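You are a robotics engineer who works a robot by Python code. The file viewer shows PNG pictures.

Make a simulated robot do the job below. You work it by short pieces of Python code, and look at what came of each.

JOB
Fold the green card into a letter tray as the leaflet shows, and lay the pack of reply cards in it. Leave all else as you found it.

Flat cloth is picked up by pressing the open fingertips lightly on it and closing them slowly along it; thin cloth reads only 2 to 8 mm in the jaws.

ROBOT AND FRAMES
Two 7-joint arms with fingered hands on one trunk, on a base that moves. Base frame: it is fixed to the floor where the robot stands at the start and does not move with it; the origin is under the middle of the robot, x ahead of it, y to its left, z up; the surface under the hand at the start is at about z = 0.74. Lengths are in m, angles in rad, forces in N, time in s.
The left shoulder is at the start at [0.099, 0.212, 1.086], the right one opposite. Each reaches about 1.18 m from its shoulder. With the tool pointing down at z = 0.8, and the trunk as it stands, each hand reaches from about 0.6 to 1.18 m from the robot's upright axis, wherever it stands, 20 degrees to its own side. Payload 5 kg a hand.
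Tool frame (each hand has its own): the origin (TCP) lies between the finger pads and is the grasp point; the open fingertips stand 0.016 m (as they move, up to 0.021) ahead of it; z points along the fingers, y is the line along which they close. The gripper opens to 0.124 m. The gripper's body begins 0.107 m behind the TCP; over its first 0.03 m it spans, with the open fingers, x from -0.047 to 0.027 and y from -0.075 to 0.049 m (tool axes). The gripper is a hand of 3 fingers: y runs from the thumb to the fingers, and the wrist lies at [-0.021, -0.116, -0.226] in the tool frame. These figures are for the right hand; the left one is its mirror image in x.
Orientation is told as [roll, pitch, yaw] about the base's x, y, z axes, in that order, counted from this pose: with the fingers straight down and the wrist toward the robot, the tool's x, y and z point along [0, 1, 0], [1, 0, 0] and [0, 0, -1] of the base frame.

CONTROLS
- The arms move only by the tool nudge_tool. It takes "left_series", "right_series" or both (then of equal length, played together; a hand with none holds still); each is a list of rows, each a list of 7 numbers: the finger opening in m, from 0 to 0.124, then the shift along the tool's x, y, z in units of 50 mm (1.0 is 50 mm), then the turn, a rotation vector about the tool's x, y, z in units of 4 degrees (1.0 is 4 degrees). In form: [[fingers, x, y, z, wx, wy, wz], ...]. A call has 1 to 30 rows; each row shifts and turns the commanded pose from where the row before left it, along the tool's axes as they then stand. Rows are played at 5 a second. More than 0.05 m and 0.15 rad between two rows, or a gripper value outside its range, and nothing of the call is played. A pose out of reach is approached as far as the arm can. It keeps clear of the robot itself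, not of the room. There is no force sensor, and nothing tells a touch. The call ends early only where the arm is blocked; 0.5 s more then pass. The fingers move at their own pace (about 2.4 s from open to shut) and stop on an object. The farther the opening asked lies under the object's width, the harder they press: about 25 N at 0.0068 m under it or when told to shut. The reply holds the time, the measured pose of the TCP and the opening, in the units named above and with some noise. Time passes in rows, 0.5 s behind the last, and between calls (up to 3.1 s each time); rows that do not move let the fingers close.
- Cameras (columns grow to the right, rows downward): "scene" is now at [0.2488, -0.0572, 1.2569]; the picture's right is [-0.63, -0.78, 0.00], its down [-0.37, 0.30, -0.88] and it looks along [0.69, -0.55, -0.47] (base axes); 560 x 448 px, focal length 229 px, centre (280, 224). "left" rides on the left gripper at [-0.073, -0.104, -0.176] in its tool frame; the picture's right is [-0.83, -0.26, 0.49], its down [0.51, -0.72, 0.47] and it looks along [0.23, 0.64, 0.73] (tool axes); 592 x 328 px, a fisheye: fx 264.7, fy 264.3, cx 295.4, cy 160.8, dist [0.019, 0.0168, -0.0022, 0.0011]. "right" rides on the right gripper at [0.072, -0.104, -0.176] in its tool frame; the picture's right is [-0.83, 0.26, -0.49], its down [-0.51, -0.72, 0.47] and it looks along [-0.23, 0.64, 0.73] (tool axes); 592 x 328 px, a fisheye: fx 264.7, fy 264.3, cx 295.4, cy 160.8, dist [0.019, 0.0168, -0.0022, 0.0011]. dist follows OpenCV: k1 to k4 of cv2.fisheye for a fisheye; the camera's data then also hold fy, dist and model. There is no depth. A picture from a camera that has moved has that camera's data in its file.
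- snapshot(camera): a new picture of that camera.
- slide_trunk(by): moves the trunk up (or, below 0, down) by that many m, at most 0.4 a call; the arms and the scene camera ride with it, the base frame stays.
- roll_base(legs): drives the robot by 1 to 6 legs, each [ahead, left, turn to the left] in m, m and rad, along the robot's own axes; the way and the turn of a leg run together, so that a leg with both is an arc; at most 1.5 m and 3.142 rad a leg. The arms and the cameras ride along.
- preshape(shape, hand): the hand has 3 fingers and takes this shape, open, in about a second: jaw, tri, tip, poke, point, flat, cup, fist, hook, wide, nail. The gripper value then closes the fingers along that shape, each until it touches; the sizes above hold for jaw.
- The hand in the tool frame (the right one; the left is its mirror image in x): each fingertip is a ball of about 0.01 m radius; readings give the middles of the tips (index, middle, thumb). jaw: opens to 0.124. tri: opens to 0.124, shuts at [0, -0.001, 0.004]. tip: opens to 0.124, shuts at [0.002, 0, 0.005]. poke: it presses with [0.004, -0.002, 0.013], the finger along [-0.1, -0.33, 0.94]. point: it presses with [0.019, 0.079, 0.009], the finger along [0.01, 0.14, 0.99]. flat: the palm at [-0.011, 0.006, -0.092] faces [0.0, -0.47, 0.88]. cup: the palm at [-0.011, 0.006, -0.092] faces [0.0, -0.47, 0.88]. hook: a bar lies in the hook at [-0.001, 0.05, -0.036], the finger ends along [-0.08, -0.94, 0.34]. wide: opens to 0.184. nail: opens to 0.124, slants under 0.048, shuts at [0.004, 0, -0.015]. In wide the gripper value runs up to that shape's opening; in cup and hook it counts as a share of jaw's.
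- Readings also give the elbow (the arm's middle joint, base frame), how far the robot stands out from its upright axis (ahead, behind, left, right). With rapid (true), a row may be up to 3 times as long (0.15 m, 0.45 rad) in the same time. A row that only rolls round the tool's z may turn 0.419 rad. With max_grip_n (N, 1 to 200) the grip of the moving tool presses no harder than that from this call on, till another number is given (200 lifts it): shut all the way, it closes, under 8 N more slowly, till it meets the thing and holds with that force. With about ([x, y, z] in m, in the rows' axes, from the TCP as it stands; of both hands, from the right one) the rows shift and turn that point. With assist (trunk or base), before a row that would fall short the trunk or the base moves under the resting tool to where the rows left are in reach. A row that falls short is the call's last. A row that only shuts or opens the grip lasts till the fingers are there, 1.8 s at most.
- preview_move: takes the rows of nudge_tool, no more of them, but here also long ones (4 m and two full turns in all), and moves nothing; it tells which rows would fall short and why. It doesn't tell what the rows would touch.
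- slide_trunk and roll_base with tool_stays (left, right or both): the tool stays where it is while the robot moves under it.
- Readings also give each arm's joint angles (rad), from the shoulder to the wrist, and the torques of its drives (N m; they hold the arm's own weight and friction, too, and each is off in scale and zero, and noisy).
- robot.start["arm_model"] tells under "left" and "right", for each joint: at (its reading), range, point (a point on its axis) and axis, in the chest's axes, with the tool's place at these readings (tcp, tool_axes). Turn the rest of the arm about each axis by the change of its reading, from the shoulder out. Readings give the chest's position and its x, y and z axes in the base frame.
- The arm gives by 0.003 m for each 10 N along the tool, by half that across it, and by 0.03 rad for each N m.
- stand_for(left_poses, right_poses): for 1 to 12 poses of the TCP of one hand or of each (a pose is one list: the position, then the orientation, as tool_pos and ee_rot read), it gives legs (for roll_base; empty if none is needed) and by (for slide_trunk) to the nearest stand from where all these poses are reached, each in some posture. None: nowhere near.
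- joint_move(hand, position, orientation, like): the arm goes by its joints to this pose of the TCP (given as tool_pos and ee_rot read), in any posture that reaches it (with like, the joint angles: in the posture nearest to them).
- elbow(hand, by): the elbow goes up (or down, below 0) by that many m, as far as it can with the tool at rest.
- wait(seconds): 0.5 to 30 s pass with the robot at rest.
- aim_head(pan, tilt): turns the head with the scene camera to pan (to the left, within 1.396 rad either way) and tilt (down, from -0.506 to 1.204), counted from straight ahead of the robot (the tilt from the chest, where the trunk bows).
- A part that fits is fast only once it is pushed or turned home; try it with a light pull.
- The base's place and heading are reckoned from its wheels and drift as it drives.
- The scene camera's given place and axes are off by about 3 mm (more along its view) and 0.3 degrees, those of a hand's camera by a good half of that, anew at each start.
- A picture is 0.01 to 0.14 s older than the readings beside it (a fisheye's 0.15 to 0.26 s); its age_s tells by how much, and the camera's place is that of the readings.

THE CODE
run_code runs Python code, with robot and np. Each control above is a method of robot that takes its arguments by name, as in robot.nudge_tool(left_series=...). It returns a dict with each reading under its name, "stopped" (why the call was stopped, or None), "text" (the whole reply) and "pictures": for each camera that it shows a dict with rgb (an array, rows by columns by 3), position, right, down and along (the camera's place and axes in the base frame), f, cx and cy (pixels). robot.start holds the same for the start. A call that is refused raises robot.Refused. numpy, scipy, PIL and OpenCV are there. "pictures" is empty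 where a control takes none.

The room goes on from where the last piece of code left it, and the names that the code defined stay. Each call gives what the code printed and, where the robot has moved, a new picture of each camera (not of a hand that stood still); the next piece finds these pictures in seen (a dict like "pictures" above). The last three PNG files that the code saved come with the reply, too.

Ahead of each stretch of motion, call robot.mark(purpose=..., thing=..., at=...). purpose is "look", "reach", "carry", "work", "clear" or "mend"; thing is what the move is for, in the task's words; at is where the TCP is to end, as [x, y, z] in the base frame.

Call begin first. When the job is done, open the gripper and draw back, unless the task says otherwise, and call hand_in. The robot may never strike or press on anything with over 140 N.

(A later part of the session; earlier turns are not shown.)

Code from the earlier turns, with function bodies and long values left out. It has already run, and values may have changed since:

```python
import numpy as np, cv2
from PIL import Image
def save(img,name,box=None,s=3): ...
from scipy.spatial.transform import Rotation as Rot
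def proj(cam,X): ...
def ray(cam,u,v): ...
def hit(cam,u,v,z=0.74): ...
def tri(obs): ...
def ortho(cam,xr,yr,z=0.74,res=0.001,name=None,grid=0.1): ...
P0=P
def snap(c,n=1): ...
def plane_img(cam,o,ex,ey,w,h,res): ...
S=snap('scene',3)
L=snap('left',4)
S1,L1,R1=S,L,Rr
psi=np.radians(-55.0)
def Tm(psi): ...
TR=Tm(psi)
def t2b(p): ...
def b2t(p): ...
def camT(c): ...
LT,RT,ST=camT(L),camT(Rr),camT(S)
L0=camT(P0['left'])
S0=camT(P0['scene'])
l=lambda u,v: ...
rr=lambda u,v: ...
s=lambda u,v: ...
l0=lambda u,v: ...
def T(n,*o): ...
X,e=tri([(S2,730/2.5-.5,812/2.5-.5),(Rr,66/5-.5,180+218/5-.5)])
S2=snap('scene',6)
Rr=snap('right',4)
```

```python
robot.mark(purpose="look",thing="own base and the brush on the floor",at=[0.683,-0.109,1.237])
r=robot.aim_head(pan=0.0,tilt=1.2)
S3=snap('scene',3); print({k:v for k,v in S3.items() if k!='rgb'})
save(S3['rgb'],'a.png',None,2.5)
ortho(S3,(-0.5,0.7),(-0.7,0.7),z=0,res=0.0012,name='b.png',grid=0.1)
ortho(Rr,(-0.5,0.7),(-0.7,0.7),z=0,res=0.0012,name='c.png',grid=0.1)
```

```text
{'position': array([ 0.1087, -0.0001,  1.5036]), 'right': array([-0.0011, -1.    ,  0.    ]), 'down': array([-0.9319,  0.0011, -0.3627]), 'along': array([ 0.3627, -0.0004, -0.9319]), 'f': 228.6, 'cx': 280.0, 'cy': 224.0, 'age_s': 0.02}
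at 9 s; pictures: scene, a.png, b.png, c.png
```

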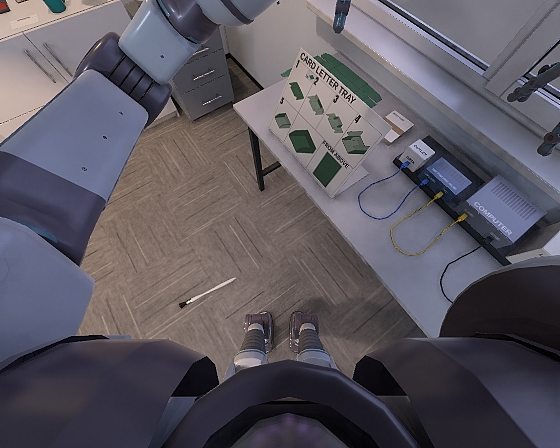

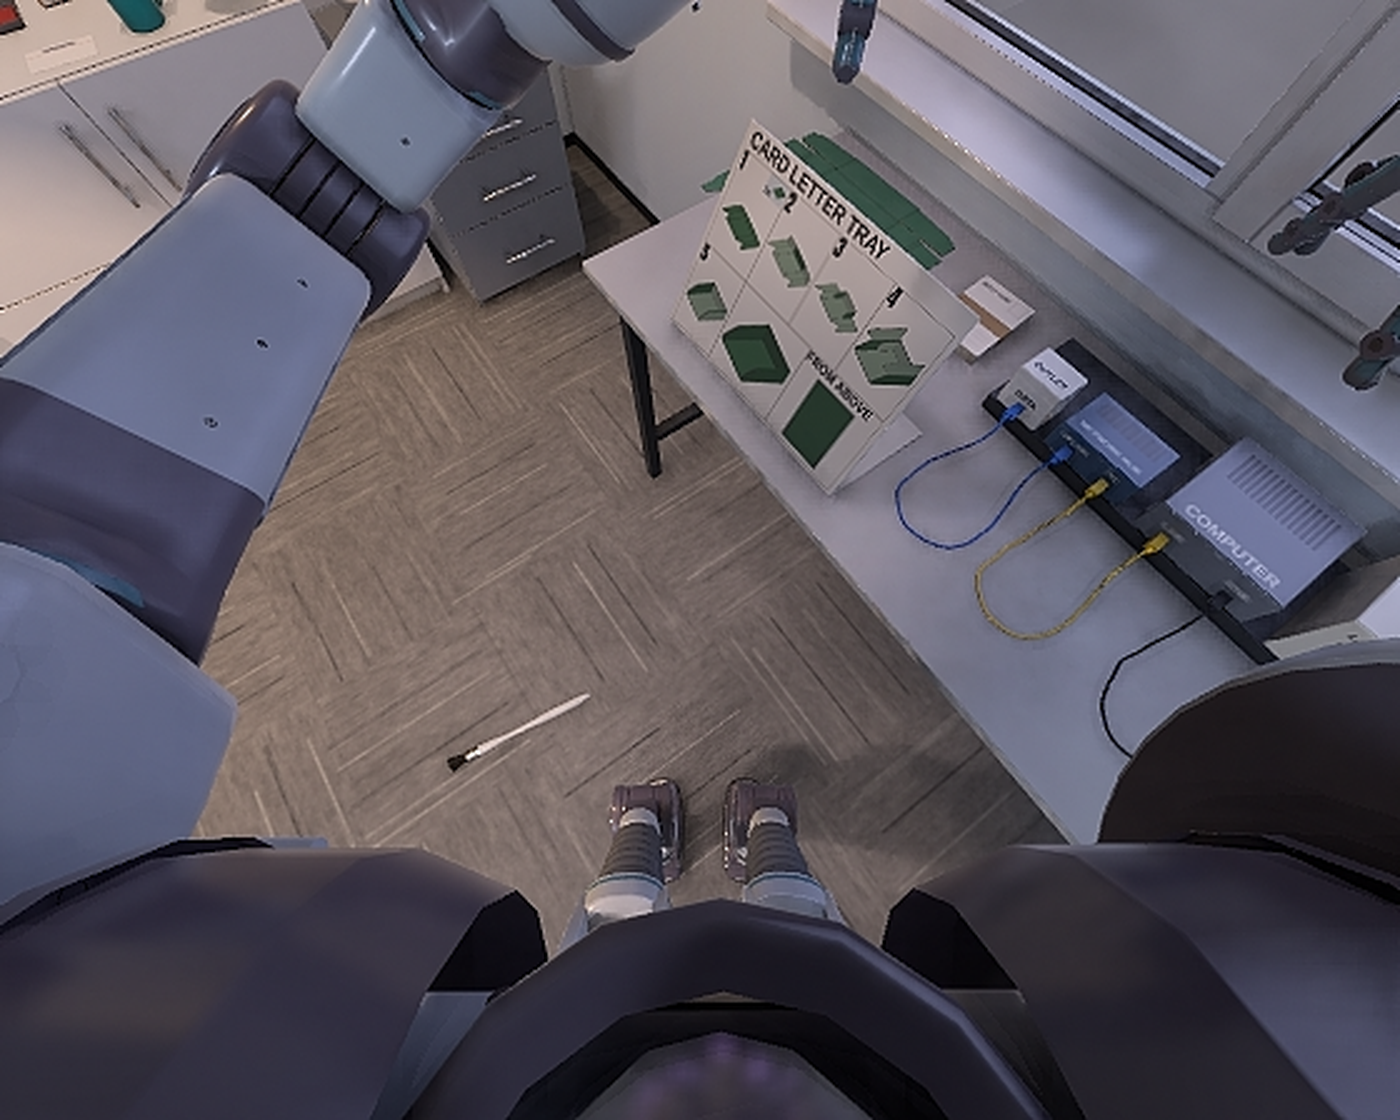

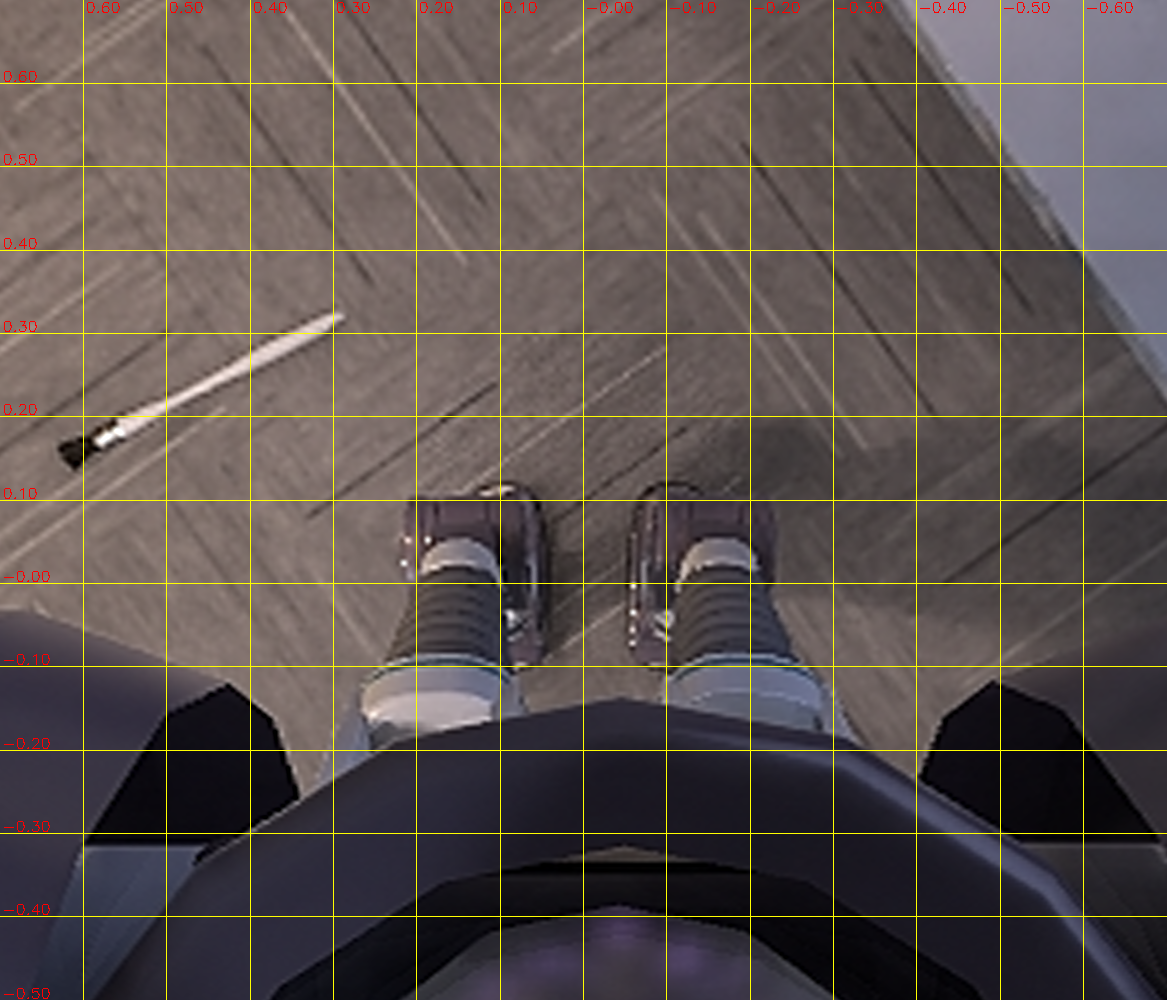

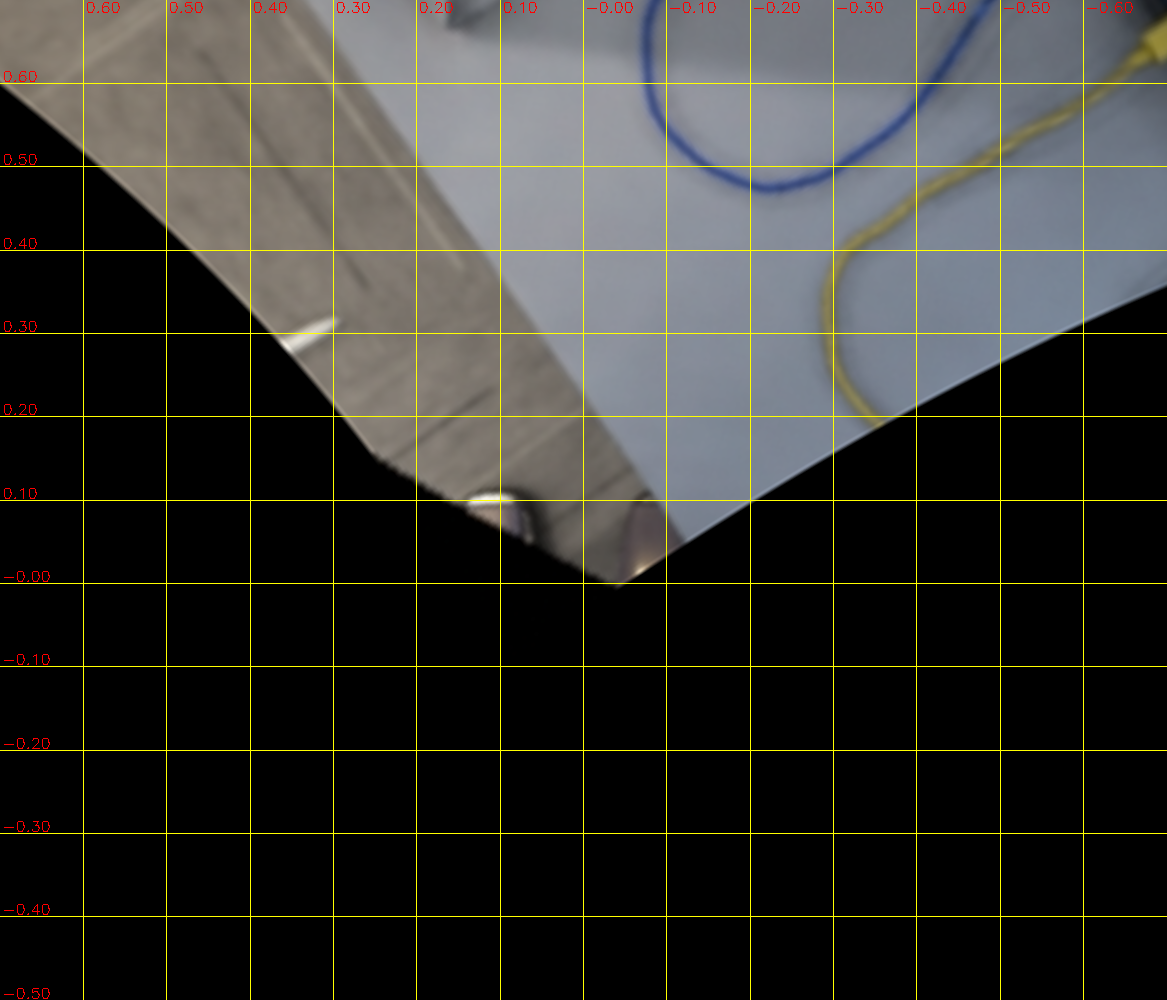

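```python
AM=robot.start['arm_model']
LAST=dict(r)
def fk_chest(h,q):
    m=AM[h]; Rm=np.eye(3); t=np.zeros(3); pts=[]; axs=[]
    for i in range(7):
        p=np.array(m['point'][i]); ax=np.array(m['axis'][i]); ax=ax/np.linalg.norm(ax)
        pts.append(Rm@p+t); axs.append(Rm@ax)
        Ri=Rot.from_rotvec(ax*(q[i]-m['at'][i])).as_matrix()
        t=t+Rm@(p-Ri@p); Rm=Rm@Ri
    Rt=np.array(m['tool_axes']).T; U,_,V=np.linalg.svd(Rt); Rt=U@V
    return Rm@np.array(m['tcp'])+t, Rm@Rt, np.array(pts), np.array(axs)
def chest_of(stand,zc):
    f=(zc-1.0983)/(1.3656-1.0983); x=0.083*(1-f); bow=0.631*(1-f)+0.194*f
    Rz=Tm(stand[2]); Rc=Rz@Rot.from_rotvec([0,bow,0]).as_matrix()
    return np.array([stand[0],stand[1],0])+Rz@np.array([x,0,zc]),Rc
def fk(h,q,ch):
    p,Rm,pts,axs=fk_chest(h,q); o,Rc=ch
    return Rc@p+o,Rc@Rm,pts@Rc.T+o,axs@Rc.T
def chest_now(rd): return b2t(rd['chest position']), TR.T@np.array(rd['chest axes']).T
R0m=np.array([[0,1,0],[1,0,0],[0,0,-1.]]).T
def rpy2R(e): return Rot.from_euler('xyz',e).as_matrix()@R0m
def R2rpy(Rm): return Rot.from_matrix(Rm@R0m.T).as_euler('xyz')
def poseT(rd,h): return b2t(rd[h+'_tool_pos']), TR.T@rpy2R(rd[h+'_ee_rot'])
for h in ('left','right'):
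    p,Rm,pts,_=fk(h,r[h+'_joint angles'],chest_now(r)); print(h,p,poseT(r,h)[0],Rot.from_matrix(Rm.T@poseT(r,h)[1]).as_rotvec(),pts[3],b2t(r[h+'_elbow']))
    print(np.linalg.norm(np.diff(pts,axis=0),axis=1), np.linalg.norm(pts[3]-pts[1]),np.linalg.norm(pts[5]-pts[3]))
def ik(h,p,Rm,ch,q0,qpref=None,it=80,wn=0.15):
    q=np.array(q0,float); lo,hi=np.array(AM[h]['range']).T; lo=lo+0.03; hi=hi-0.03
    for k in range(it):
        pc,Rc,pts,axs=fk(h,q,ch)
        e=np.r_[p-pc,0.3*Rot.from_matrix(Rm@Rc.T).as_rotvec()]
        J=np.vstack([np.cross(axs,pc-pts).T,0.3*axs.T])
        if np.linalg.norm(e)<2e-4 and (qpref is None or k>15): break
        Ji=J.T@np.linalg.inv(J@J.T+1e-4*np.eye(6)); dq=Ji@e
        if qpref is not None and k<it-10: dq+=wn*(np.eye(7)-Ji@J)@(qpref-q)
        dq*=min(1,0.4/max(1e-9,np.abs(dq).max())); q=np.clip(q+dq,lo,hi)
    return q,np.linalg.norm(e)
def Rzy(z,y):
    z=np.array(z,float); z/=np.linalg.norm(z); y=np.array(y,float); y-=z*(y@z); y/=np.linalg.norm(y)
    return np.stack([np.cross(y,z),y,z],1)
def rot(ax,deg): ax=np.array(ax,float); return Rot.from_rotvec(ax/np.linalg.norm(ax)*np.radians(deg)).as_matrix()
# overlay arm model on the scene picture to judge the link radii
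def overlay(cam,sph,s=2.5,box=None,name='a.png',col=(255,255,0)):
    im=np.array(Image.fromarray(cam['rgb']).resize((int(cam['rgb'].shape[1]*s),int(cam['rgb'].shape[0]*s)),Image.LANCZOS))
    for c,rad in sph:
        d=c-cam['position']; n=np.linalg.norm(d)
        if n<rad*1.05: continue
        d/=n; e1=np.cross(d,[0.1,0.2,1]); e1/=np.linalg.norm(e1); e2=np.cross(d,e1); t=np.linspace(0,2*np.pi,30)
        uv=proj(cam,c+rad*(np.outer(np.cos(t),e1)+np.outer(np.sin(t),e2)))
        if uv.min()<-3000: continue
        cv2.polylines(im,[((uv+.5)*s).astype(np.int32)],True,col,1)
    if box: im=im[int(box[1]*s):int(box[3]*s),int(box[0]*s):int(box[2]*s)]
    if name: Image.fromarray(im).save(name)
    return im
def arm_sph(h,q,ch):
    p,Rm,pts,axs=fk(h,q,ch); o=[]
    for f in np.linspace(0,1,6): o.append((pts[2]+(pts[3]-pts[2])*f,0.06))
    o.append(((pts[3]+pts[4])/2,0.05)); o.append((pts[4],0.048))
    for f,rad in [(0.2,0.05),(0.42,0.068),(0.58,0.068),(0.8,0.05),(1,0.048)]: o.append((pts[4]+(pts[5]-pts[4])*f,rad))
    return o
def hand_sph(h,p,Rm,w=0.124):
    sx=1 if h=='right' else -1; o=[]; g=w/2+0.01
    loc=[([-0.021,-0.116,-0.226],0.048),([-0.021,-0.083,-0.182],0.045),([-0.015,-0.05,-0.145],0.04),([-0.01,-0.018,-0.115],0.03),([0.072,-0.104,-0.176],0.018),([0.04,-0.1,-0.18],0.012)]
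    for x in (0.009,-0.016):
        kn=np.array([x,0.02,-0.095]); mid=np.array([x,0.035+0.33*w,-0.052]); tip=np.array([x,g,0.005])
        for f in (0,.5): loc.append((kn+(mid-kn)*f,0.013))
        for f in np.linspace(0,1,5): loc.append((mid+(tip-mid)*f,0.0115-0.0015*f))
    kn=np.array([0,-0.052,-0.115]); mid=np.array([0,-0.035-0.28*w,-0.06]); tip=np.array([0,-g,0.003])
    for f in (0,.5): loc.append((kn+(mid-kn)*f,0.02))
    for f in np.linspace(0,1,5): loc.append((mid+(tip-mid)*f,0.014-0.004*f))
    return [(p+Rm@(np.array(c)*[sx,1,1]),rad) for c,rad in loc]
sp=[]
for h in ('left','right'): sp+=arm_sph(h,r[h+'_joint angles'],chest_now(r))+hand_sph(h,*poseT(r,h))
overlay(camT(S1),sp,name='a.png')
overlay(camT(R1),hand_sph('right',*poseT(r,'right')),name='b.png')
rs=robot.start; sp=[]
for h in ('left','right'): sp+=arm_sph(h,rs[h+'_joint angles'],chest_now(rs))+hand_sph(h,*poseT(rs,h))
overlay(S0,sp,s=6,box=(320,130,560,310),name='c.png');
```

```text
left [0.4811 0.4966 1.2378] [0.4815 0.4966 1.2372] [-0.0002  0.0001  0.0017] [0.0514 0.5419 1.2182] [0.0517 0.5455 1.219 ]
[0.0838 0.1435 0.3368 0.1457 0.3003 0.055 ] 0.47969319941858446 0.4429777239708615
right [0.7031 0.0923 1.1326] [0.7038 0.0916 1.1325] [ 0.0014 -0.0025  0.002 ] [ 0.4984 -0.2684  1.6864] [ 0.5014 -0.2656  1.6873]
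[0.0837 0.1435 0.3368 0.1458 0.3004 0.0549] 0.4797877499914026 0.4430990620280408
at 9 s; pictures: a.png, b.png, c.png
```

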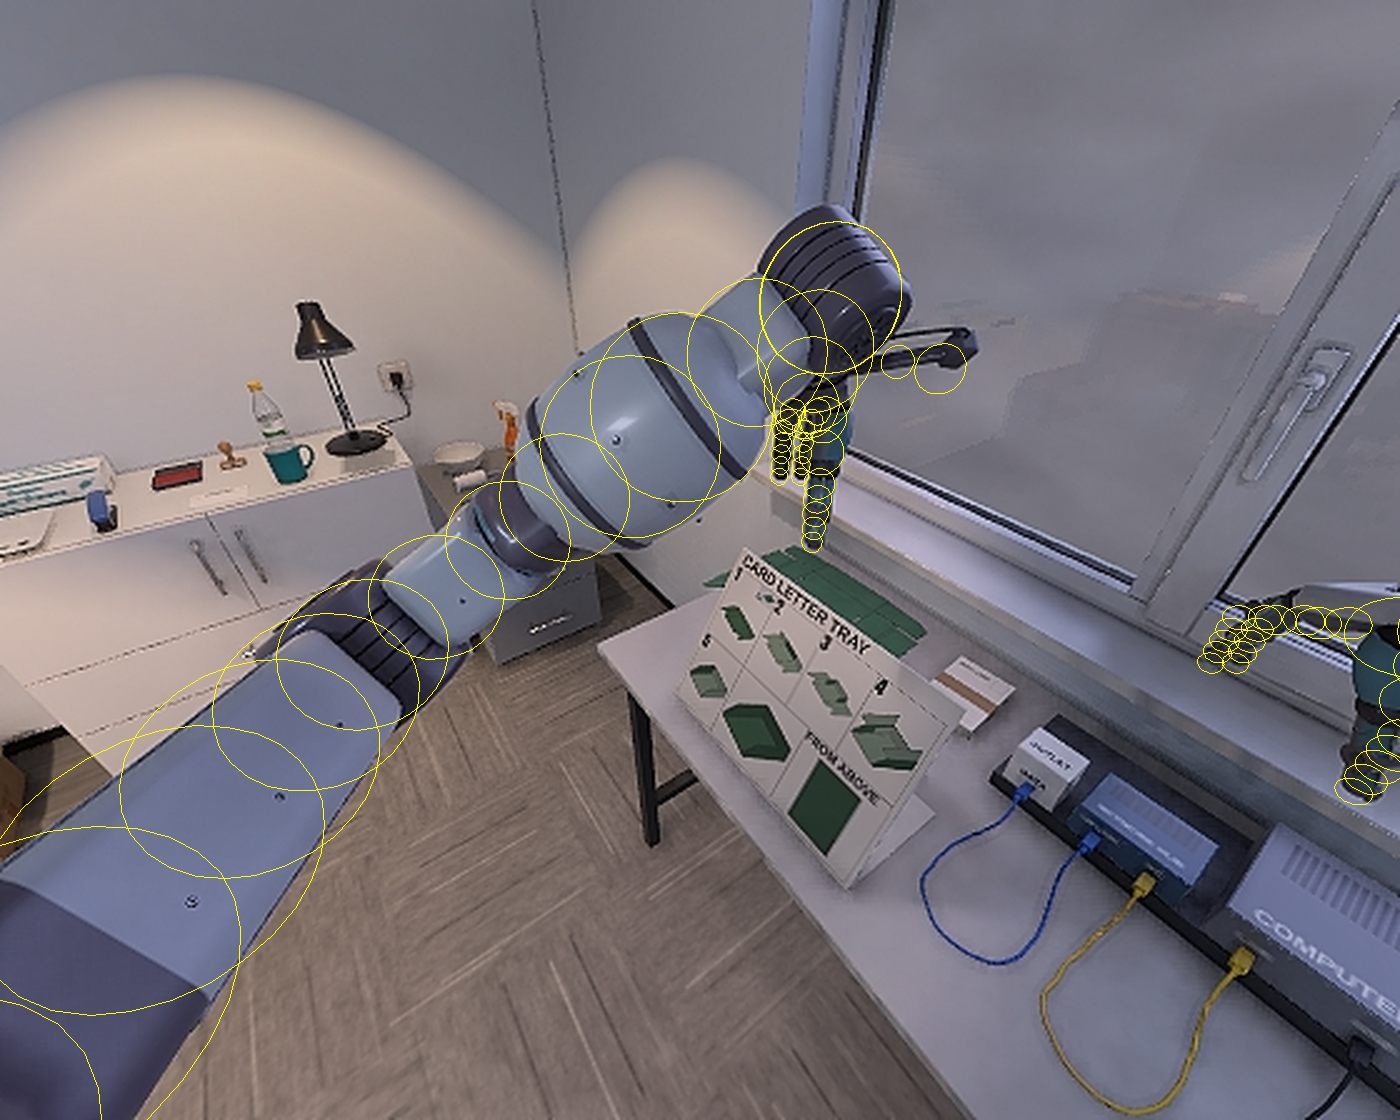

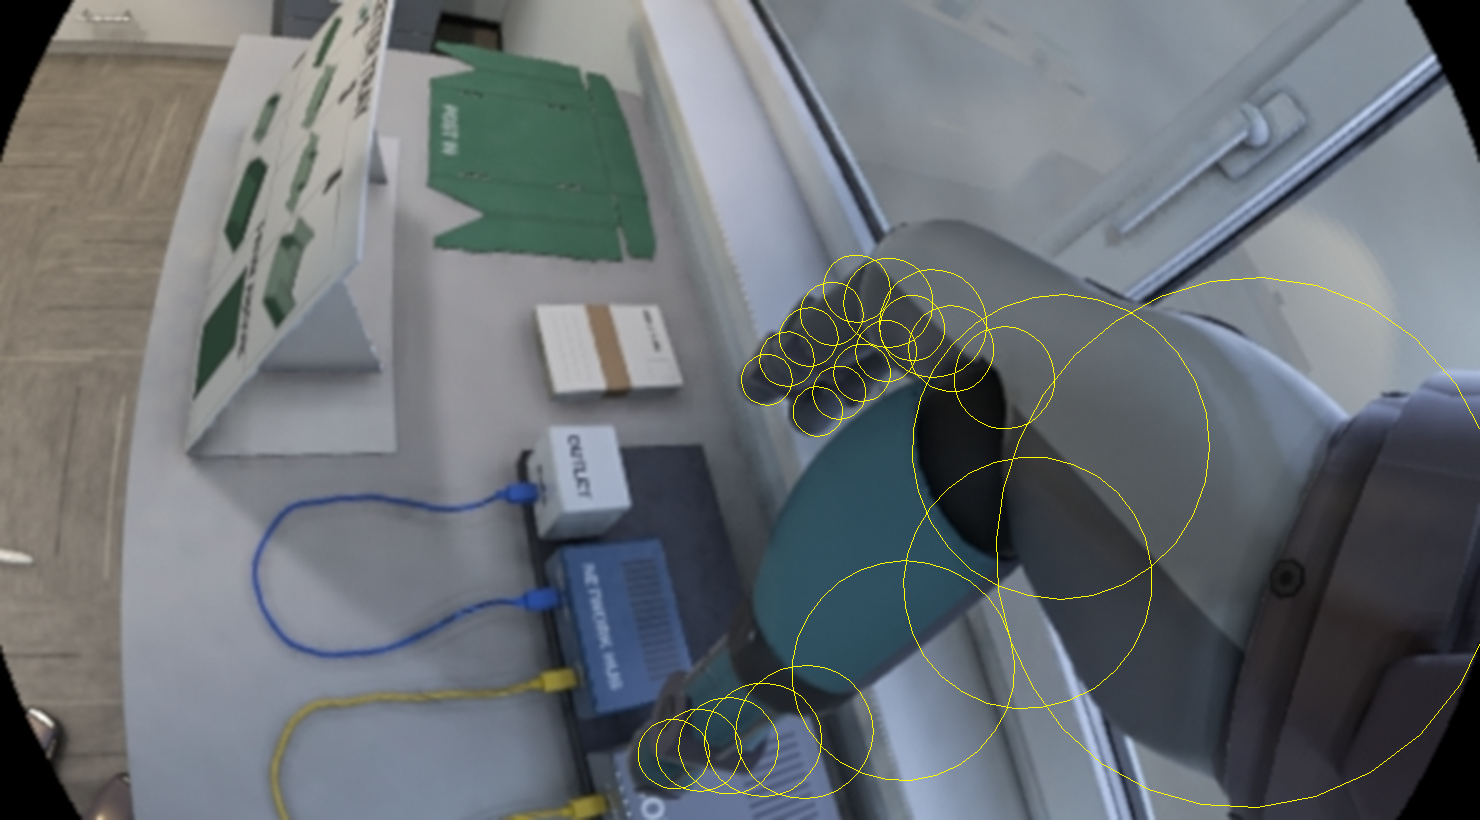

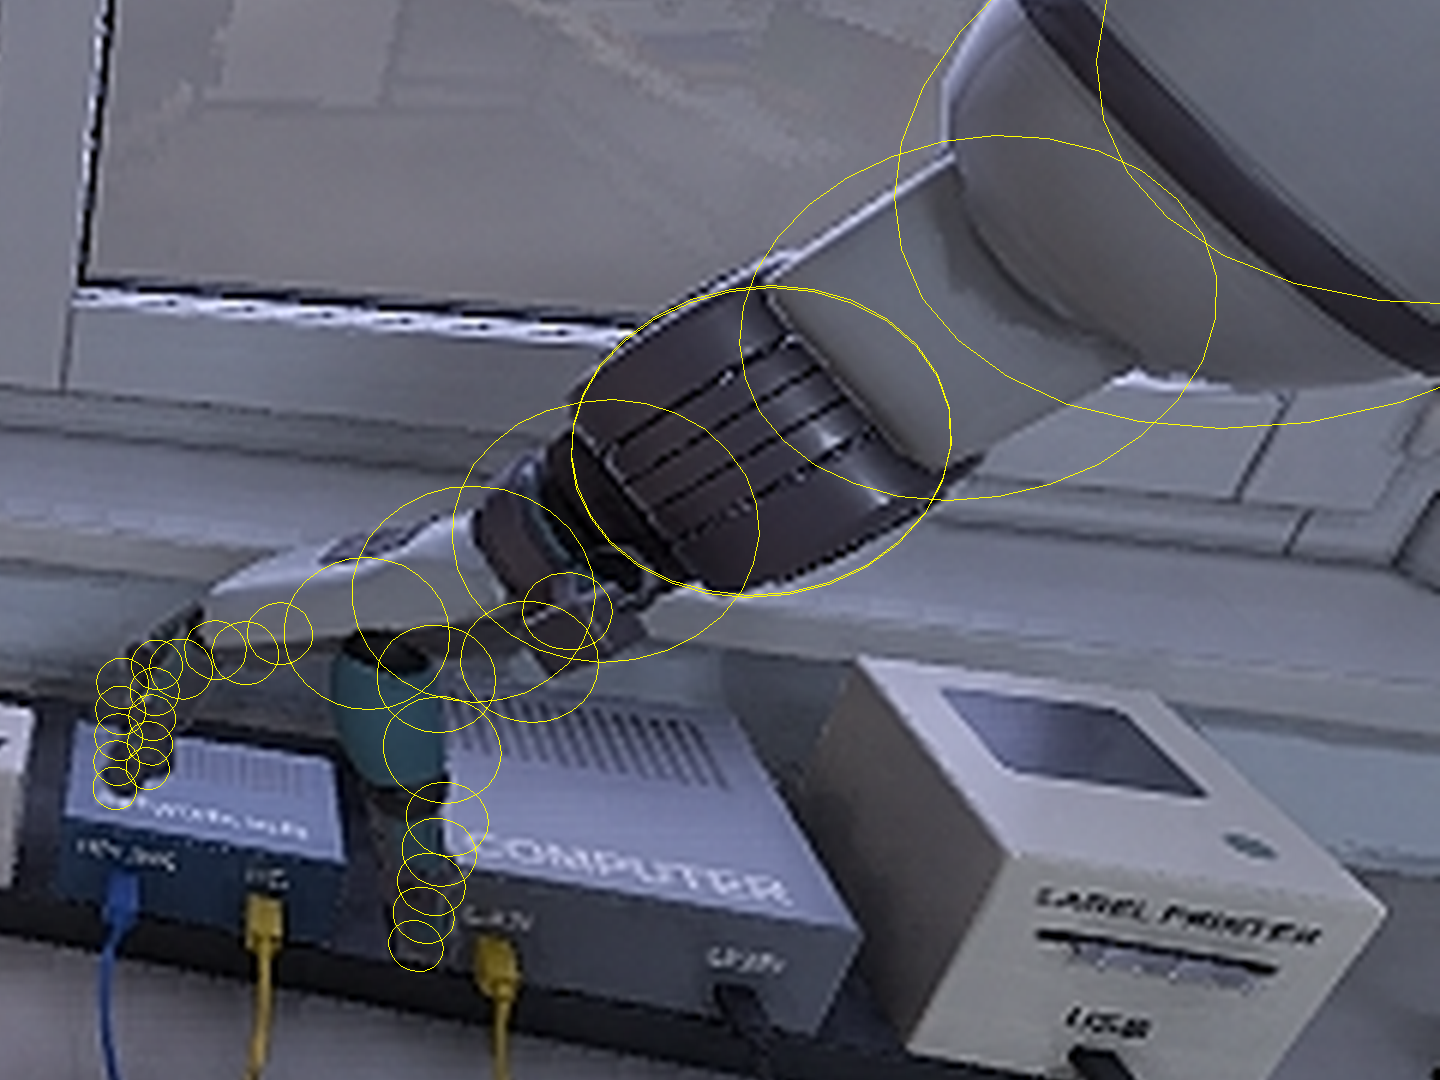

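```python
def hand_sph(h,p,Rm,w=0.124):
    sx=1 if h=='right' else -1; g=w/2+0.01
    loc=[([-0.021,-0.116,-0.226],0.055),([-0.021,-0.083,-0.182],0.038),([-0.012,-0.045,-0.145],0.035),([-0.006,-0.01,-0.118],0.03),([0.078,-0.116,-0.19],0.024),([0.04,-0.1,-0.18],0.014)]
    for x in (0.009,-0.016):
        kn=np.array([x,0.028,-0.095]); mid=np.array([x,0.04+0.29*w,-0.05]); tip=np.array([x,g,0.005])
        for f in (0,.5): loc.append((kn+(mid-kn)*f,0.014))
        for f in np.linspace(0,1,5): loc.append((mid+(tip-mid)*f,0.0115-0.0015*f))
    kn=np.array([0.008,-0.025,-0.1]); mid=np.array([0.004,-0.035-0.2*w,-0.055]); tip=np.array([0,-g,0.003])
    for f in (0,.5): loc.append((kn+(mid-kn)*f,0.021))
    for f in np.linspace(0,1,5): loc.append((mid+(tip-mid)*f,0.014-0.004*f))
    return [(p+Rm@(np.array(c)*[sx,1,1]),rad) for c,rad in loc]
def arm_sph(h,q,ch):
    p,Rm,pts,axs=fk(h,q,ch); o=[]
    for f in np.linspace(0,1,6): o.append((pts[2]+(pts[3]-pts[2])*f,0.062))
    o.append(((pts[3]+pts[4])/2,0.05)); o.append((pts[4],0.048))
    for f,rad in [(0.2,0.055),(0.42,0.076),(0.58,0.076),(0.8,0.05)]: o.append((pts[4]+(pts[5]-pts[4])*f,rad))
    return o
ZT=0.745
ENV={'table':([0.385,-1,ZT-0.03],[1.03,0.917,ZT]),'sill':([0.974,-1,0.84],[1.2,1.162,0.87]),'wall':([1.025,-1,0],[1.3,3,0.87]),'wall2':([1.025,1.12,0],[1.3,3,3]),'window':([1.10,-1,0],[1.3,3,3]),
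     'outlet':([0.755,0.21,ZT],[0.84,0.285,0.83]),'tray':([0.745,-0.6,ZT],[0.955,0.295,0.77]),'drawers':([0.3,1.77,0],[0.8,2.3,0.85]),'leg':([0.42,0.85,0],[0.47,0.9,ZT])}
LEAF=np.array([[0.44+0.152*f,b,ZT+0.266*f] for f in np.linspace(0,1,16) for b in np.linspace(0.298,0.723,22)]+[[0.615-0.05*f,b,ZT+0.22*f] for f in np.linspace(0,1,10) for b in (0.39,0.64)])
def clear(sph,skip=()):
    C=np.array([c for c,_ in sph]); Rd=np.array([x for _,x in sph]); out={}
    for n,(lo,hi) in ENV.items():
        if n in skip: continue
        d=np.linalg.norm(np.maximum(np.maximum(np.array(lo)-C,C-np.array(hi)),0),axis=1)-Rd; out[n]=d.min()
    out['leaf']=(np.linalg.norm(C[:,None]-LEAF[None],axis=2).min(1)-Rd).min()
    return out
def sep(s1,s2):
    C=np.array([c for c,_ in s1]); Rd=np.array([x for _,x in s1]); C2=np.array([c for c,_ in s2]); R2=np.array([x for _,x in s2])
    return (np.linalg.norm(C[:,None]-C2[None],axis=2)-Rd[:,None]-R2[None]).min()
A_,B_,Z_=np.eye(3)
def yawR(deg): return Rzy(-Z_,rot(Z_,deg)@A_)
keysL=[('look',[0.86,0.98,0.88],rot(rot(Z_,-60)@B_,-35)@yawR(-60)),
 ('ear flat',[0.92,0.965,0.748],Rzy(rot(Z_,20)@-B_,-Z_)),
 ('ear up',[0.893,0.965,0.775],Rzy(-B_-Z_,A_)),
 ('ear in',[0.81,0.88,0.775],Rzy(-B_-1.5*Z_,A_)),
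 ('R ear',[0.9,0.63,0.78],Rzy(-Z_+0.3*A_,A_-B_)),
 ('L wall under',[0.78,0.94,0.725],Rzy(-B_+0.15*Z_,A_)),
 ('L flap',[0.8,0.883,0.78],yawR(-90)),
 ('R nail',[0.8,0.6,0.755],yawR(-90)),
 ('R flap',[0.8,0.705,0.78],yawR(-90)),
 ('pack',[0.853,0.408,0.765],yawR(-85))]
keysR=[('hold',[0.76,0.79,0.762],yawR(-45)),('hold2',[0.68,0.8,0.762],Rzy(rot(Z_,-20)@A_*0.6-Z_,rot(Z_,-20)@A_))]
rng=np.random.default_rng(0)
def sols(h,p,Rm,ch,n=25):
    lo,hi=np.array(AM[h]['range']).T; o=[]
    for i in range(n):
        q,e=ik(h,np.array(p),Rm,ch,rng.uniform(lo,hi),it=60)
        if e<1e-3: o.append(q)
    return o
def marg(h,q):
    lo,hi=np.array(AM[h]['range']).T; return np.minimum(q-lo,hi-q).min()
import time; t0=time.time()
for st,zc in [((0.28,1.25,np.radians(-50)),1.30),((0.42,1.33,np.radians(-65)),1.30),((0.15,1.15,np.radians(-35)),1.30)]:
    ch=chest_of(st,zc); print(st,zc)
    for h,keys in (('left',keysL),('right',keysR)):
        for n,p,Rm in keys:
            so=sols(h,p,Rm,ch,14)
            if not so: print('  ',h,n,'none'); continue
            sc=[min(marg(h,q),6*min(clear(arm_sph(h,q,ch)).values())) for q in so]; q=so[int(np.argmax(sc))]
            cl=clear(arm_sph(h,q,ch)+hand_sph(h,np.array(p),Rm,0.03),skip=('table',)); k=min(cl,key=cl.get)
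            print('  ',h,n,len(so),np.round(q,2),'m%.2f'%marg(h,q),k,round(cl[k],3),'elbow',np.round(fk(h,q,ch)[2][3],2))
print(time.time()-t0)
```

```text
(0.28, 1.25, np.float64(-0.8726646259971648)) 1.3
   left look 7 [ 1.52  1.31 -2.    2.27 -0.6  -0.91  1.96] m0.24 wall2 0.057 elbow [0.91 1.54 1.23]
   left ear flat 8 [ 0.28  0.98 -0.61  1.92  0.2  -0.45 -2.43] m0.57 sill 0.022 elbow [0.78 1.59 1.01]
   left ear up 3 [ 1.28  1.15 -1.82  2.07 -0.23 -1.04  2.91] m0.09 sill 0.028 elbow [0.91 1.49 1.16]
   left ear in 5 [ 1.59  0.83 -2.1   2.08  0.12 -1.33  2.87] m0.13 wall2 0.031 elbow [0.93 1.32 1.18]
   left R ear 5 [ 1.52  0.41 -1.72  1.34  0.37 -1.12  1.38] m0.81 sill 0.034 elbow [0.86 1.13 1.13]
   left L wall under 9 [ 0.32  0.73 -0.99  1.63  1.49  1.02  0.81] m0.88 sill 0.173 elbow [0.71 1.52 0.92]
   left L flap 7 [ 1.08  0.96 -1.23  1.94  0.85 -0.8   0.34] m0.57 wall2 0.068 elbow [0.9  1.43 1.09]
   left R nail 6 [ 1.17  0.33 -1.03  1.22  0.86 -0.91  0.01] m0.73 sill 0.112 elbow [0.8  1.16 1.01]
   left R flap 7 [ 0.83  0.32 -0.55  1.57  0.64 -1.21 -0.16] m0.73 sill 0.123 elbow [0.74 1.25 0.91]
   left pack none
   right hold 5 [ 0.45 -0.28 -0.29  1.75 -0.34 -1.33  0.15] m0.12 leaf 0.099 elbow [0.32 1.1  0.85]
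   right hold2 5 [ 0.38  0.47 -0.67  1.98 -0.01 -0.59  0.46] m0.53 leg 0.075 elbow [0.03 0.91 0.86]
(0.42, 1.33, np.float64(-1.1344640137963142)) 1.3
   left look 5 [-0.16  0.16  0.04  2.45 -0.1  -0.74  0.27] m0.07 sill 0.081 elbow [0.63 1.58 0.86]
   left ear flat 8 [-0.09 -0.08  0.25  2.11  0.4  -0.85  2.68] m0.32 sill 0.022 elbow [0.54 1.51 0.84]
   left ear up 1 [-0.04  0.54 -0.26  2.23  2.74  1.13 -1.08] m0.12 sill 0.028 elbow [0.8  1.58 0.89]
   left ear in 5 [ 0.06 -0.37  0.01  2.15 -0.62 -1.06  1.15] m0.03 sill 0.105 elbow [0.44 1.37 0.85]
   left R ear 7 [ 0.89  0.24 -0.67  1.43 -0.25 -1.39  0.86] m0.62 sill 0.034 elbow [0.83 1.16 0.92]
   left L wall under 3 [-0.    0.42 -0.6   1.69 -1.83 -0.97 -2.51] m0.49 drawers 0.156 elbow [0.74 1.55 0.86]
   left L flap 9 [ 0.3  -0.12  0.1   2.11  0.22 -1.54 -0.52] m0.28 sill 0.136 elbow [0.6  1.33 0.82]
   left R nail 7 [ 1.    0.34 -0.79  1.35  0.56 -1.05  0.22] m0.74 sill 0.065 elbow [0.88 1.15 0.96]
   left R flap 7 [ 0.66  0.2  -0.33  1.7   0.35 -1.33 -0.05] m0.60 sill 0.099 elbow [0.79 1.24 0.87]
   left pack none
   right hold 5 [ 0.6   0.12 -0.64  1.81  0.07 -1.36  0.35] m0.52 leg 0.095 elbow [0.28 1.04 0.85]
   right hold2 6 [ 0.8   0.78 -1.19  1.95 -0.07 -0.37  0.9 ] m0.56 leaf 0.076 elbow [0.04 0.9  0.98]
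(0.15, 1.15, np.float64(-0.6108652381980153)) 1.3
   left look 11 [ 0.27  0.58 -0.02  1.99  0.89 -0.65 -0.29] m0.52 sill 0.081 elbow [0.47 1.5  0.89]
   left ear flat 6 [ 0.56  0.89 -0.68  1.62 -1.99  0.42 -0.35] m0.88 sill 0.022 elbow [0.6  1.53 0.99]
   left ear up 8 [ 0.43  0.77 -0.44  1.81  0.29 -0.68  1.58] m0.70 sill 0.028 elbow [0.55 1.52 0.95]
   left ear in 4 [ 0.92  0.85 -1.14  1.91  0.12 -1.03  2.05] m0.60 sill 0.105 elbow [0.67 1.46 1.03]
   left R ear 8 [ 1.45  0.31 -1.56  1.18  0.36 -0.91  1.06] m0.71 sill 0.034 elbow [0.72 1.15 1.1 ]
   left L wall under 5 [ 0.15  0.05  0.13  1.46  2.31 -0.58 -0.61] m0.45 sill 0.173 elbow [0.29 1.35 0.82]
   left L flap 3 [ 0.71  0.51 -0.44  1.69  0.95 -1.27 -0.51] m0.74 sill 0.136 elbow [0.59 1.37 0.92]
   left R nail 5 [ 1.1   0.08 -0.68  1.    0.83 -1.06 -0.52] m0.48 leaf 0.122 elbow [0.61 1.11 0.98]
   left R flap 5 [ 1.25  0.48 -1.18  1.35  1.16 -0.88 -0.23] m0.88 sill 0.136 elbow [0.71 1.25 1.05]
   left pack none
   right hold 5 [ 0.57 -0.2  -0.37  1.63 -0.41 -1.4   0.51] m0.20 leaf 0.085 elbow [0.25 0.95 0.85]
   right hold2 5 [ 0.59  0.52 -0.96  1.94 -0.43 -0.87  1.08] m0.57 leaf 0.076 elbow [0.05 0.7  0.89]
18.371158123016357
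at 9 s; pictures: none, as the robot has not moved
```

```python
def stand_now(rd):
    x,y,th=rd['robot x, y, heading']; p=b2t([x,y,0]); return np.array([p[0],p[1],th-psi])
def leg(s0,s1):
    d=Tm(-s0[2])[:2,:2]@(np.array(s1[:2])-s0[:2]); w=s1[2]-s0[2]
    if abs(w)<1e-6: return [d[0],d[1],0.]
    V=np.array([[np.sin(w),-(1-np.cos(w))],[1-np.cos(w),np.sin(w)]])/w
    v=np.linalg.solve(V,d); return [float(v[0]),float(v[1]),float(w)]
def leg_path(s0,lg,n=30):
    o=[]
    for f in np.linspace(0,1,n):
        w=lg[2]*f; v=np.array(lg[:2])*f
        V=np.eye(2) if abs(w)<1e-6 else np.array([[np.sin(w),-(1-np.cos(w))],[1-np.cos(w),np.sin(w)]])/w
        o.append(np.r_[s0[:2]+Tm(s0[2])[:2,:2]@V@v,s0[2]+w])
    return o
s0=stand_now(r); way=[s0,np.array([0.15,0.16,np.radians(8)]),np.array([0.15,0.72,np.radians(0)]),np.array([0.20,1.20,np.radians(-42)])]
legs=[leg(way[i],way[i+1]) for i in range(3)]; print(legs)
brush=np.linspace(b2t([0.322,0.29,0])[:2],b2t([0.14,0.63,0])[:2],30)
for i,lg in enumerate(legs):
    db=[];dt=[];dl=[]
    for s_ in leg_path(way[i],lg):
        loc=(brush-s_[:2])@Tm(s_[2])[:2,:2]
        db.append(np.linalg.norm(np.maximum(np.maximum([-0.11,-0.16]-loc,loc-[0.125,0.16]),0),axis=1).min())
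        edge=np.array([[0.385,b] for b in np.linspace(-0.5,0.917,60)]); loc=(edge-s_[:2])@Tm(s_[2])[:2,:2]
        dt.append(np.linalg.norm(np.maximum(np.maximum([-0.26,-0.2]-loc,loc-[0.06,0.2]),0),axis=1).min())
    print(i,'brush',min(db),'table',min(dt))
```

```text
[[0.21579879669064078, 0.062178635418305095, -0.8223047484373349], [0.03909537524467316, 0.5590899135549857, -0.13962634015954636], [-0.12818843804009167, 0.476637162530933, -0.7330382858376184]]
0 brush 0.14579905847028193 table 0.14809017648563327
1 brush 0.06983767545625814 table 0.14809017648563327
2 brush 0.15967585493085634 table 0.17441233527203964
at 9 s; pictures: none, as the robot has not moved
```

```python
way=[s0,np.array([0.165,0.16,np.radians(6)]),np.array([0.165,0.72,np.radians(0)]),np.array([0.20,1.20,np.radians(-42)])]
legs=[leg(way[i],way[i+1]) for i in range(3)]
robot.mark(purpose="reach",thing="green card (stand at the table's free corner)",at=[float(x) for x in t2b([0.635,0.66,1.237])])
r=robot.roll_base(legs=legs); print(r['text']); print(stand_now(r))
r=robot.aim_head(pan=0.05,tilt=0.85)
S=snap('scene',3); save(S['rgb'],'a.png',None,2.5)
```

```text
t: 21.0
left_tool_pos: [0.915, -0.1282, 1.239]
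left_ee_rot: [-0.001, 0.002, -1.654]
left_grip_width: 0.1236
left_shape: jaw
left_fingertips: [[-0.0091, 0.0712, 0.0043], [0.0157, 0.072, 0.0054], [-0.0001, -0.0719, 0.0028]]
left_joint angles: [1.414, 0.18, -0.93, 1.789, 0.602, -1.96, 1.063]
left_joint torques: [28.83, 2.59, 15.95, -1.2, -0.86, 0.08, -0.3]
left_elbow: [1.3076, 0.0463, 1.22]
right_tool_pos: [0.5185, 0.1085, 1.1328]
right_ee_rot: [0.003, -0.001, -1.654]
right_grip_width: 0.1236
right_shape: jaw
right_fingertips: [[0.0089, 0.0709, 0.0037], [-0.0162, 0.0721, 0.0048], [-0.0004, -0.0723, 0.002]]
right_joint angles: [0.141, 2.363, -0.586, 2.208, 1.004, -0.106, 1.21]
right_joint torques: [15.72, 27.88, 11.3, -7.22, -0.03, 0.43, 0.3]
right_elbow: [0.5153, 0.5221, 1.6864]
trunk travel left (down, up): [-0.545, 0.018]
robot x, y, heading: [1.0859, 0.5438, -1.656]
stands out: [0.778, 0.26, 0.349, 0.665]
chest position: [1.0814, 0.5431, 1.3657]
chest axes: [[-0.0827, -0.9777, -0.1929], [0.9965, -0.0842, -0.0004], [-0.0159, -0.1923, 0.9812]]
head pan, tilt: [-0.002, 1.199]
[ 0.1774  1.2014 -0.6961]
at 22 s; pictures: scene, right, left, a.png
```

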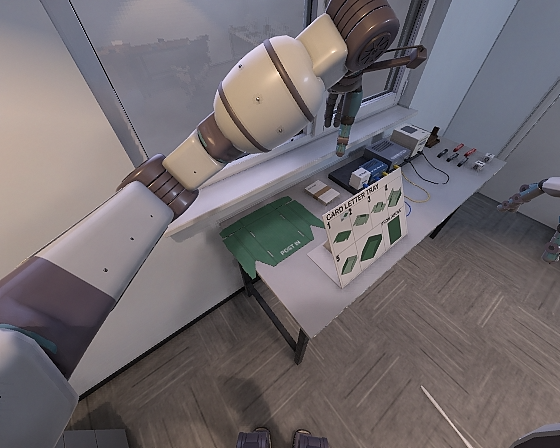

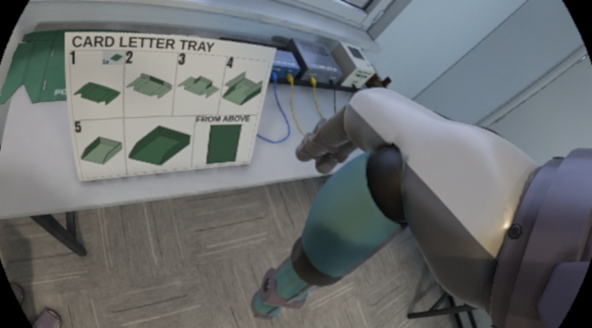

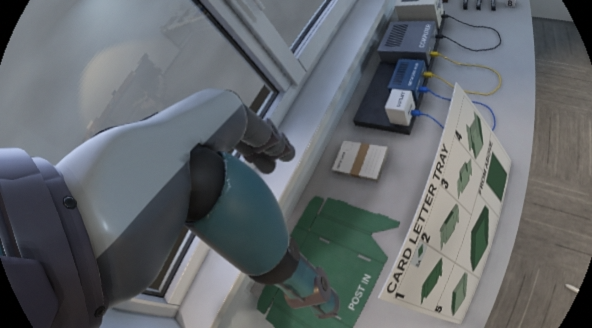

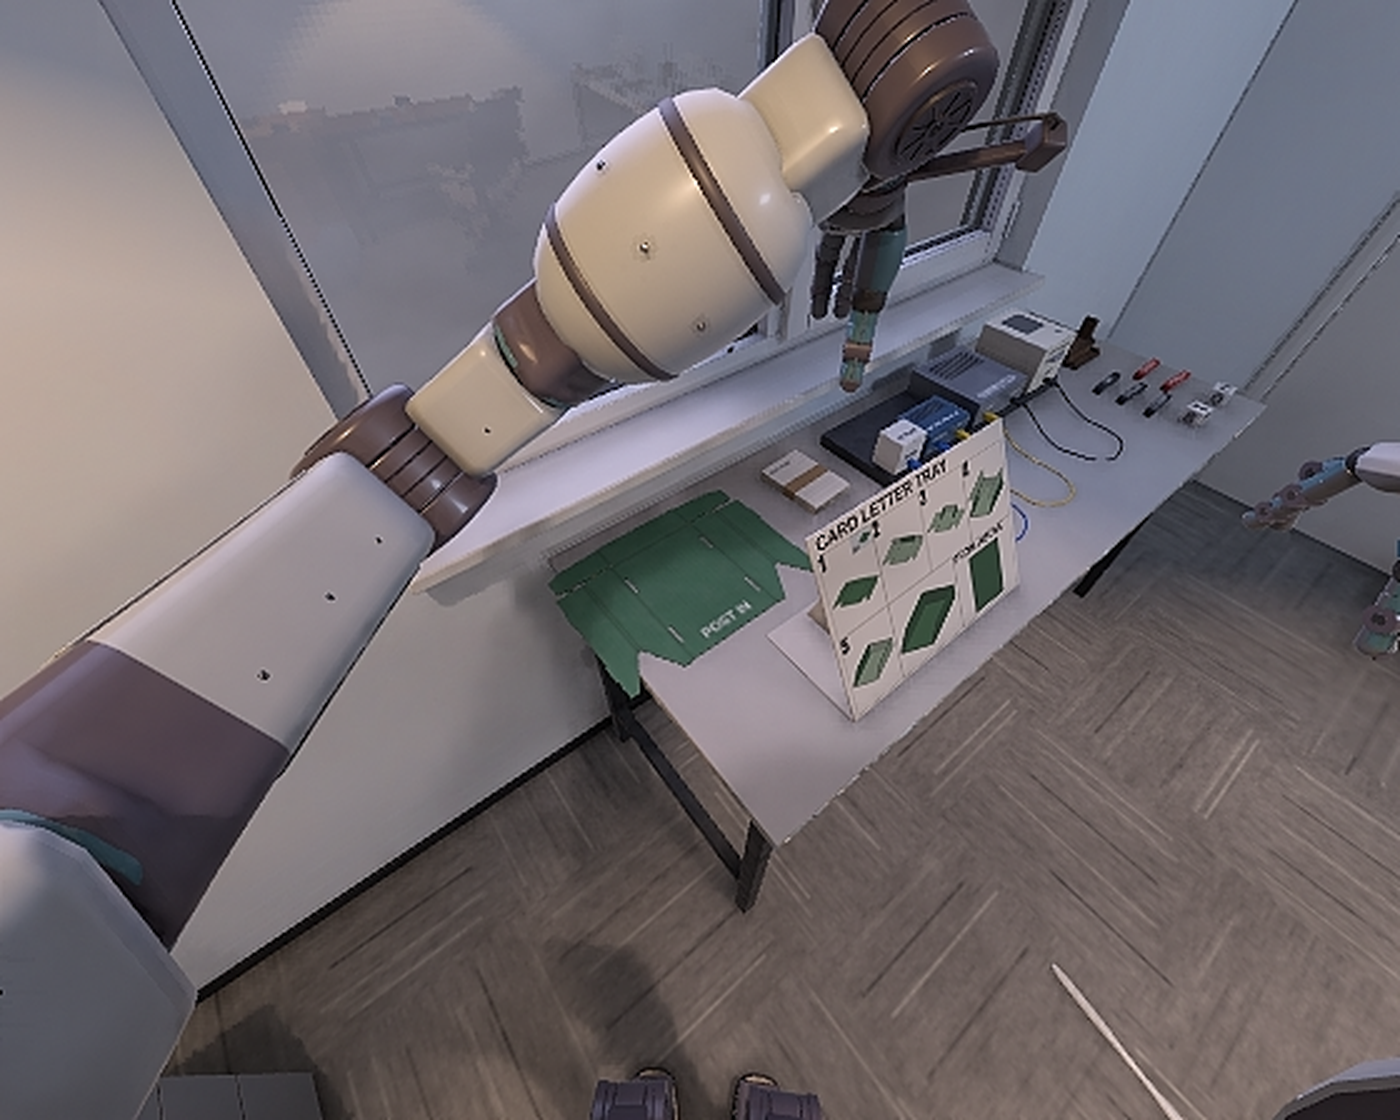

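```python
S=snap('scene',5); L=snap('left',5); Rr=snap('right',5)
S4,L4,R4=S,L,Rr
ortho(camT(S),(0.3,1.1),(0.2,1.1),z=ZT,res=0.0007,name='a.png')
ortho(camT(L),(0.3,1.1),(0.2,1.1),z=ZT,res=0.0007,name='b.png')
save(Rr['rgb'],'c.png',(50,20,290,190),6)
print(b2t(hit(S,1055/2.5-.5,965/2.5-.5,0.012)), b2t([0.322,0.29,0.014]))
```

```text
[-0.0557  0.4039  0.012 ] [-0.0529  0.4301  0.014 ]
at 22 s; pictures: a.png, b.png, c.png
```

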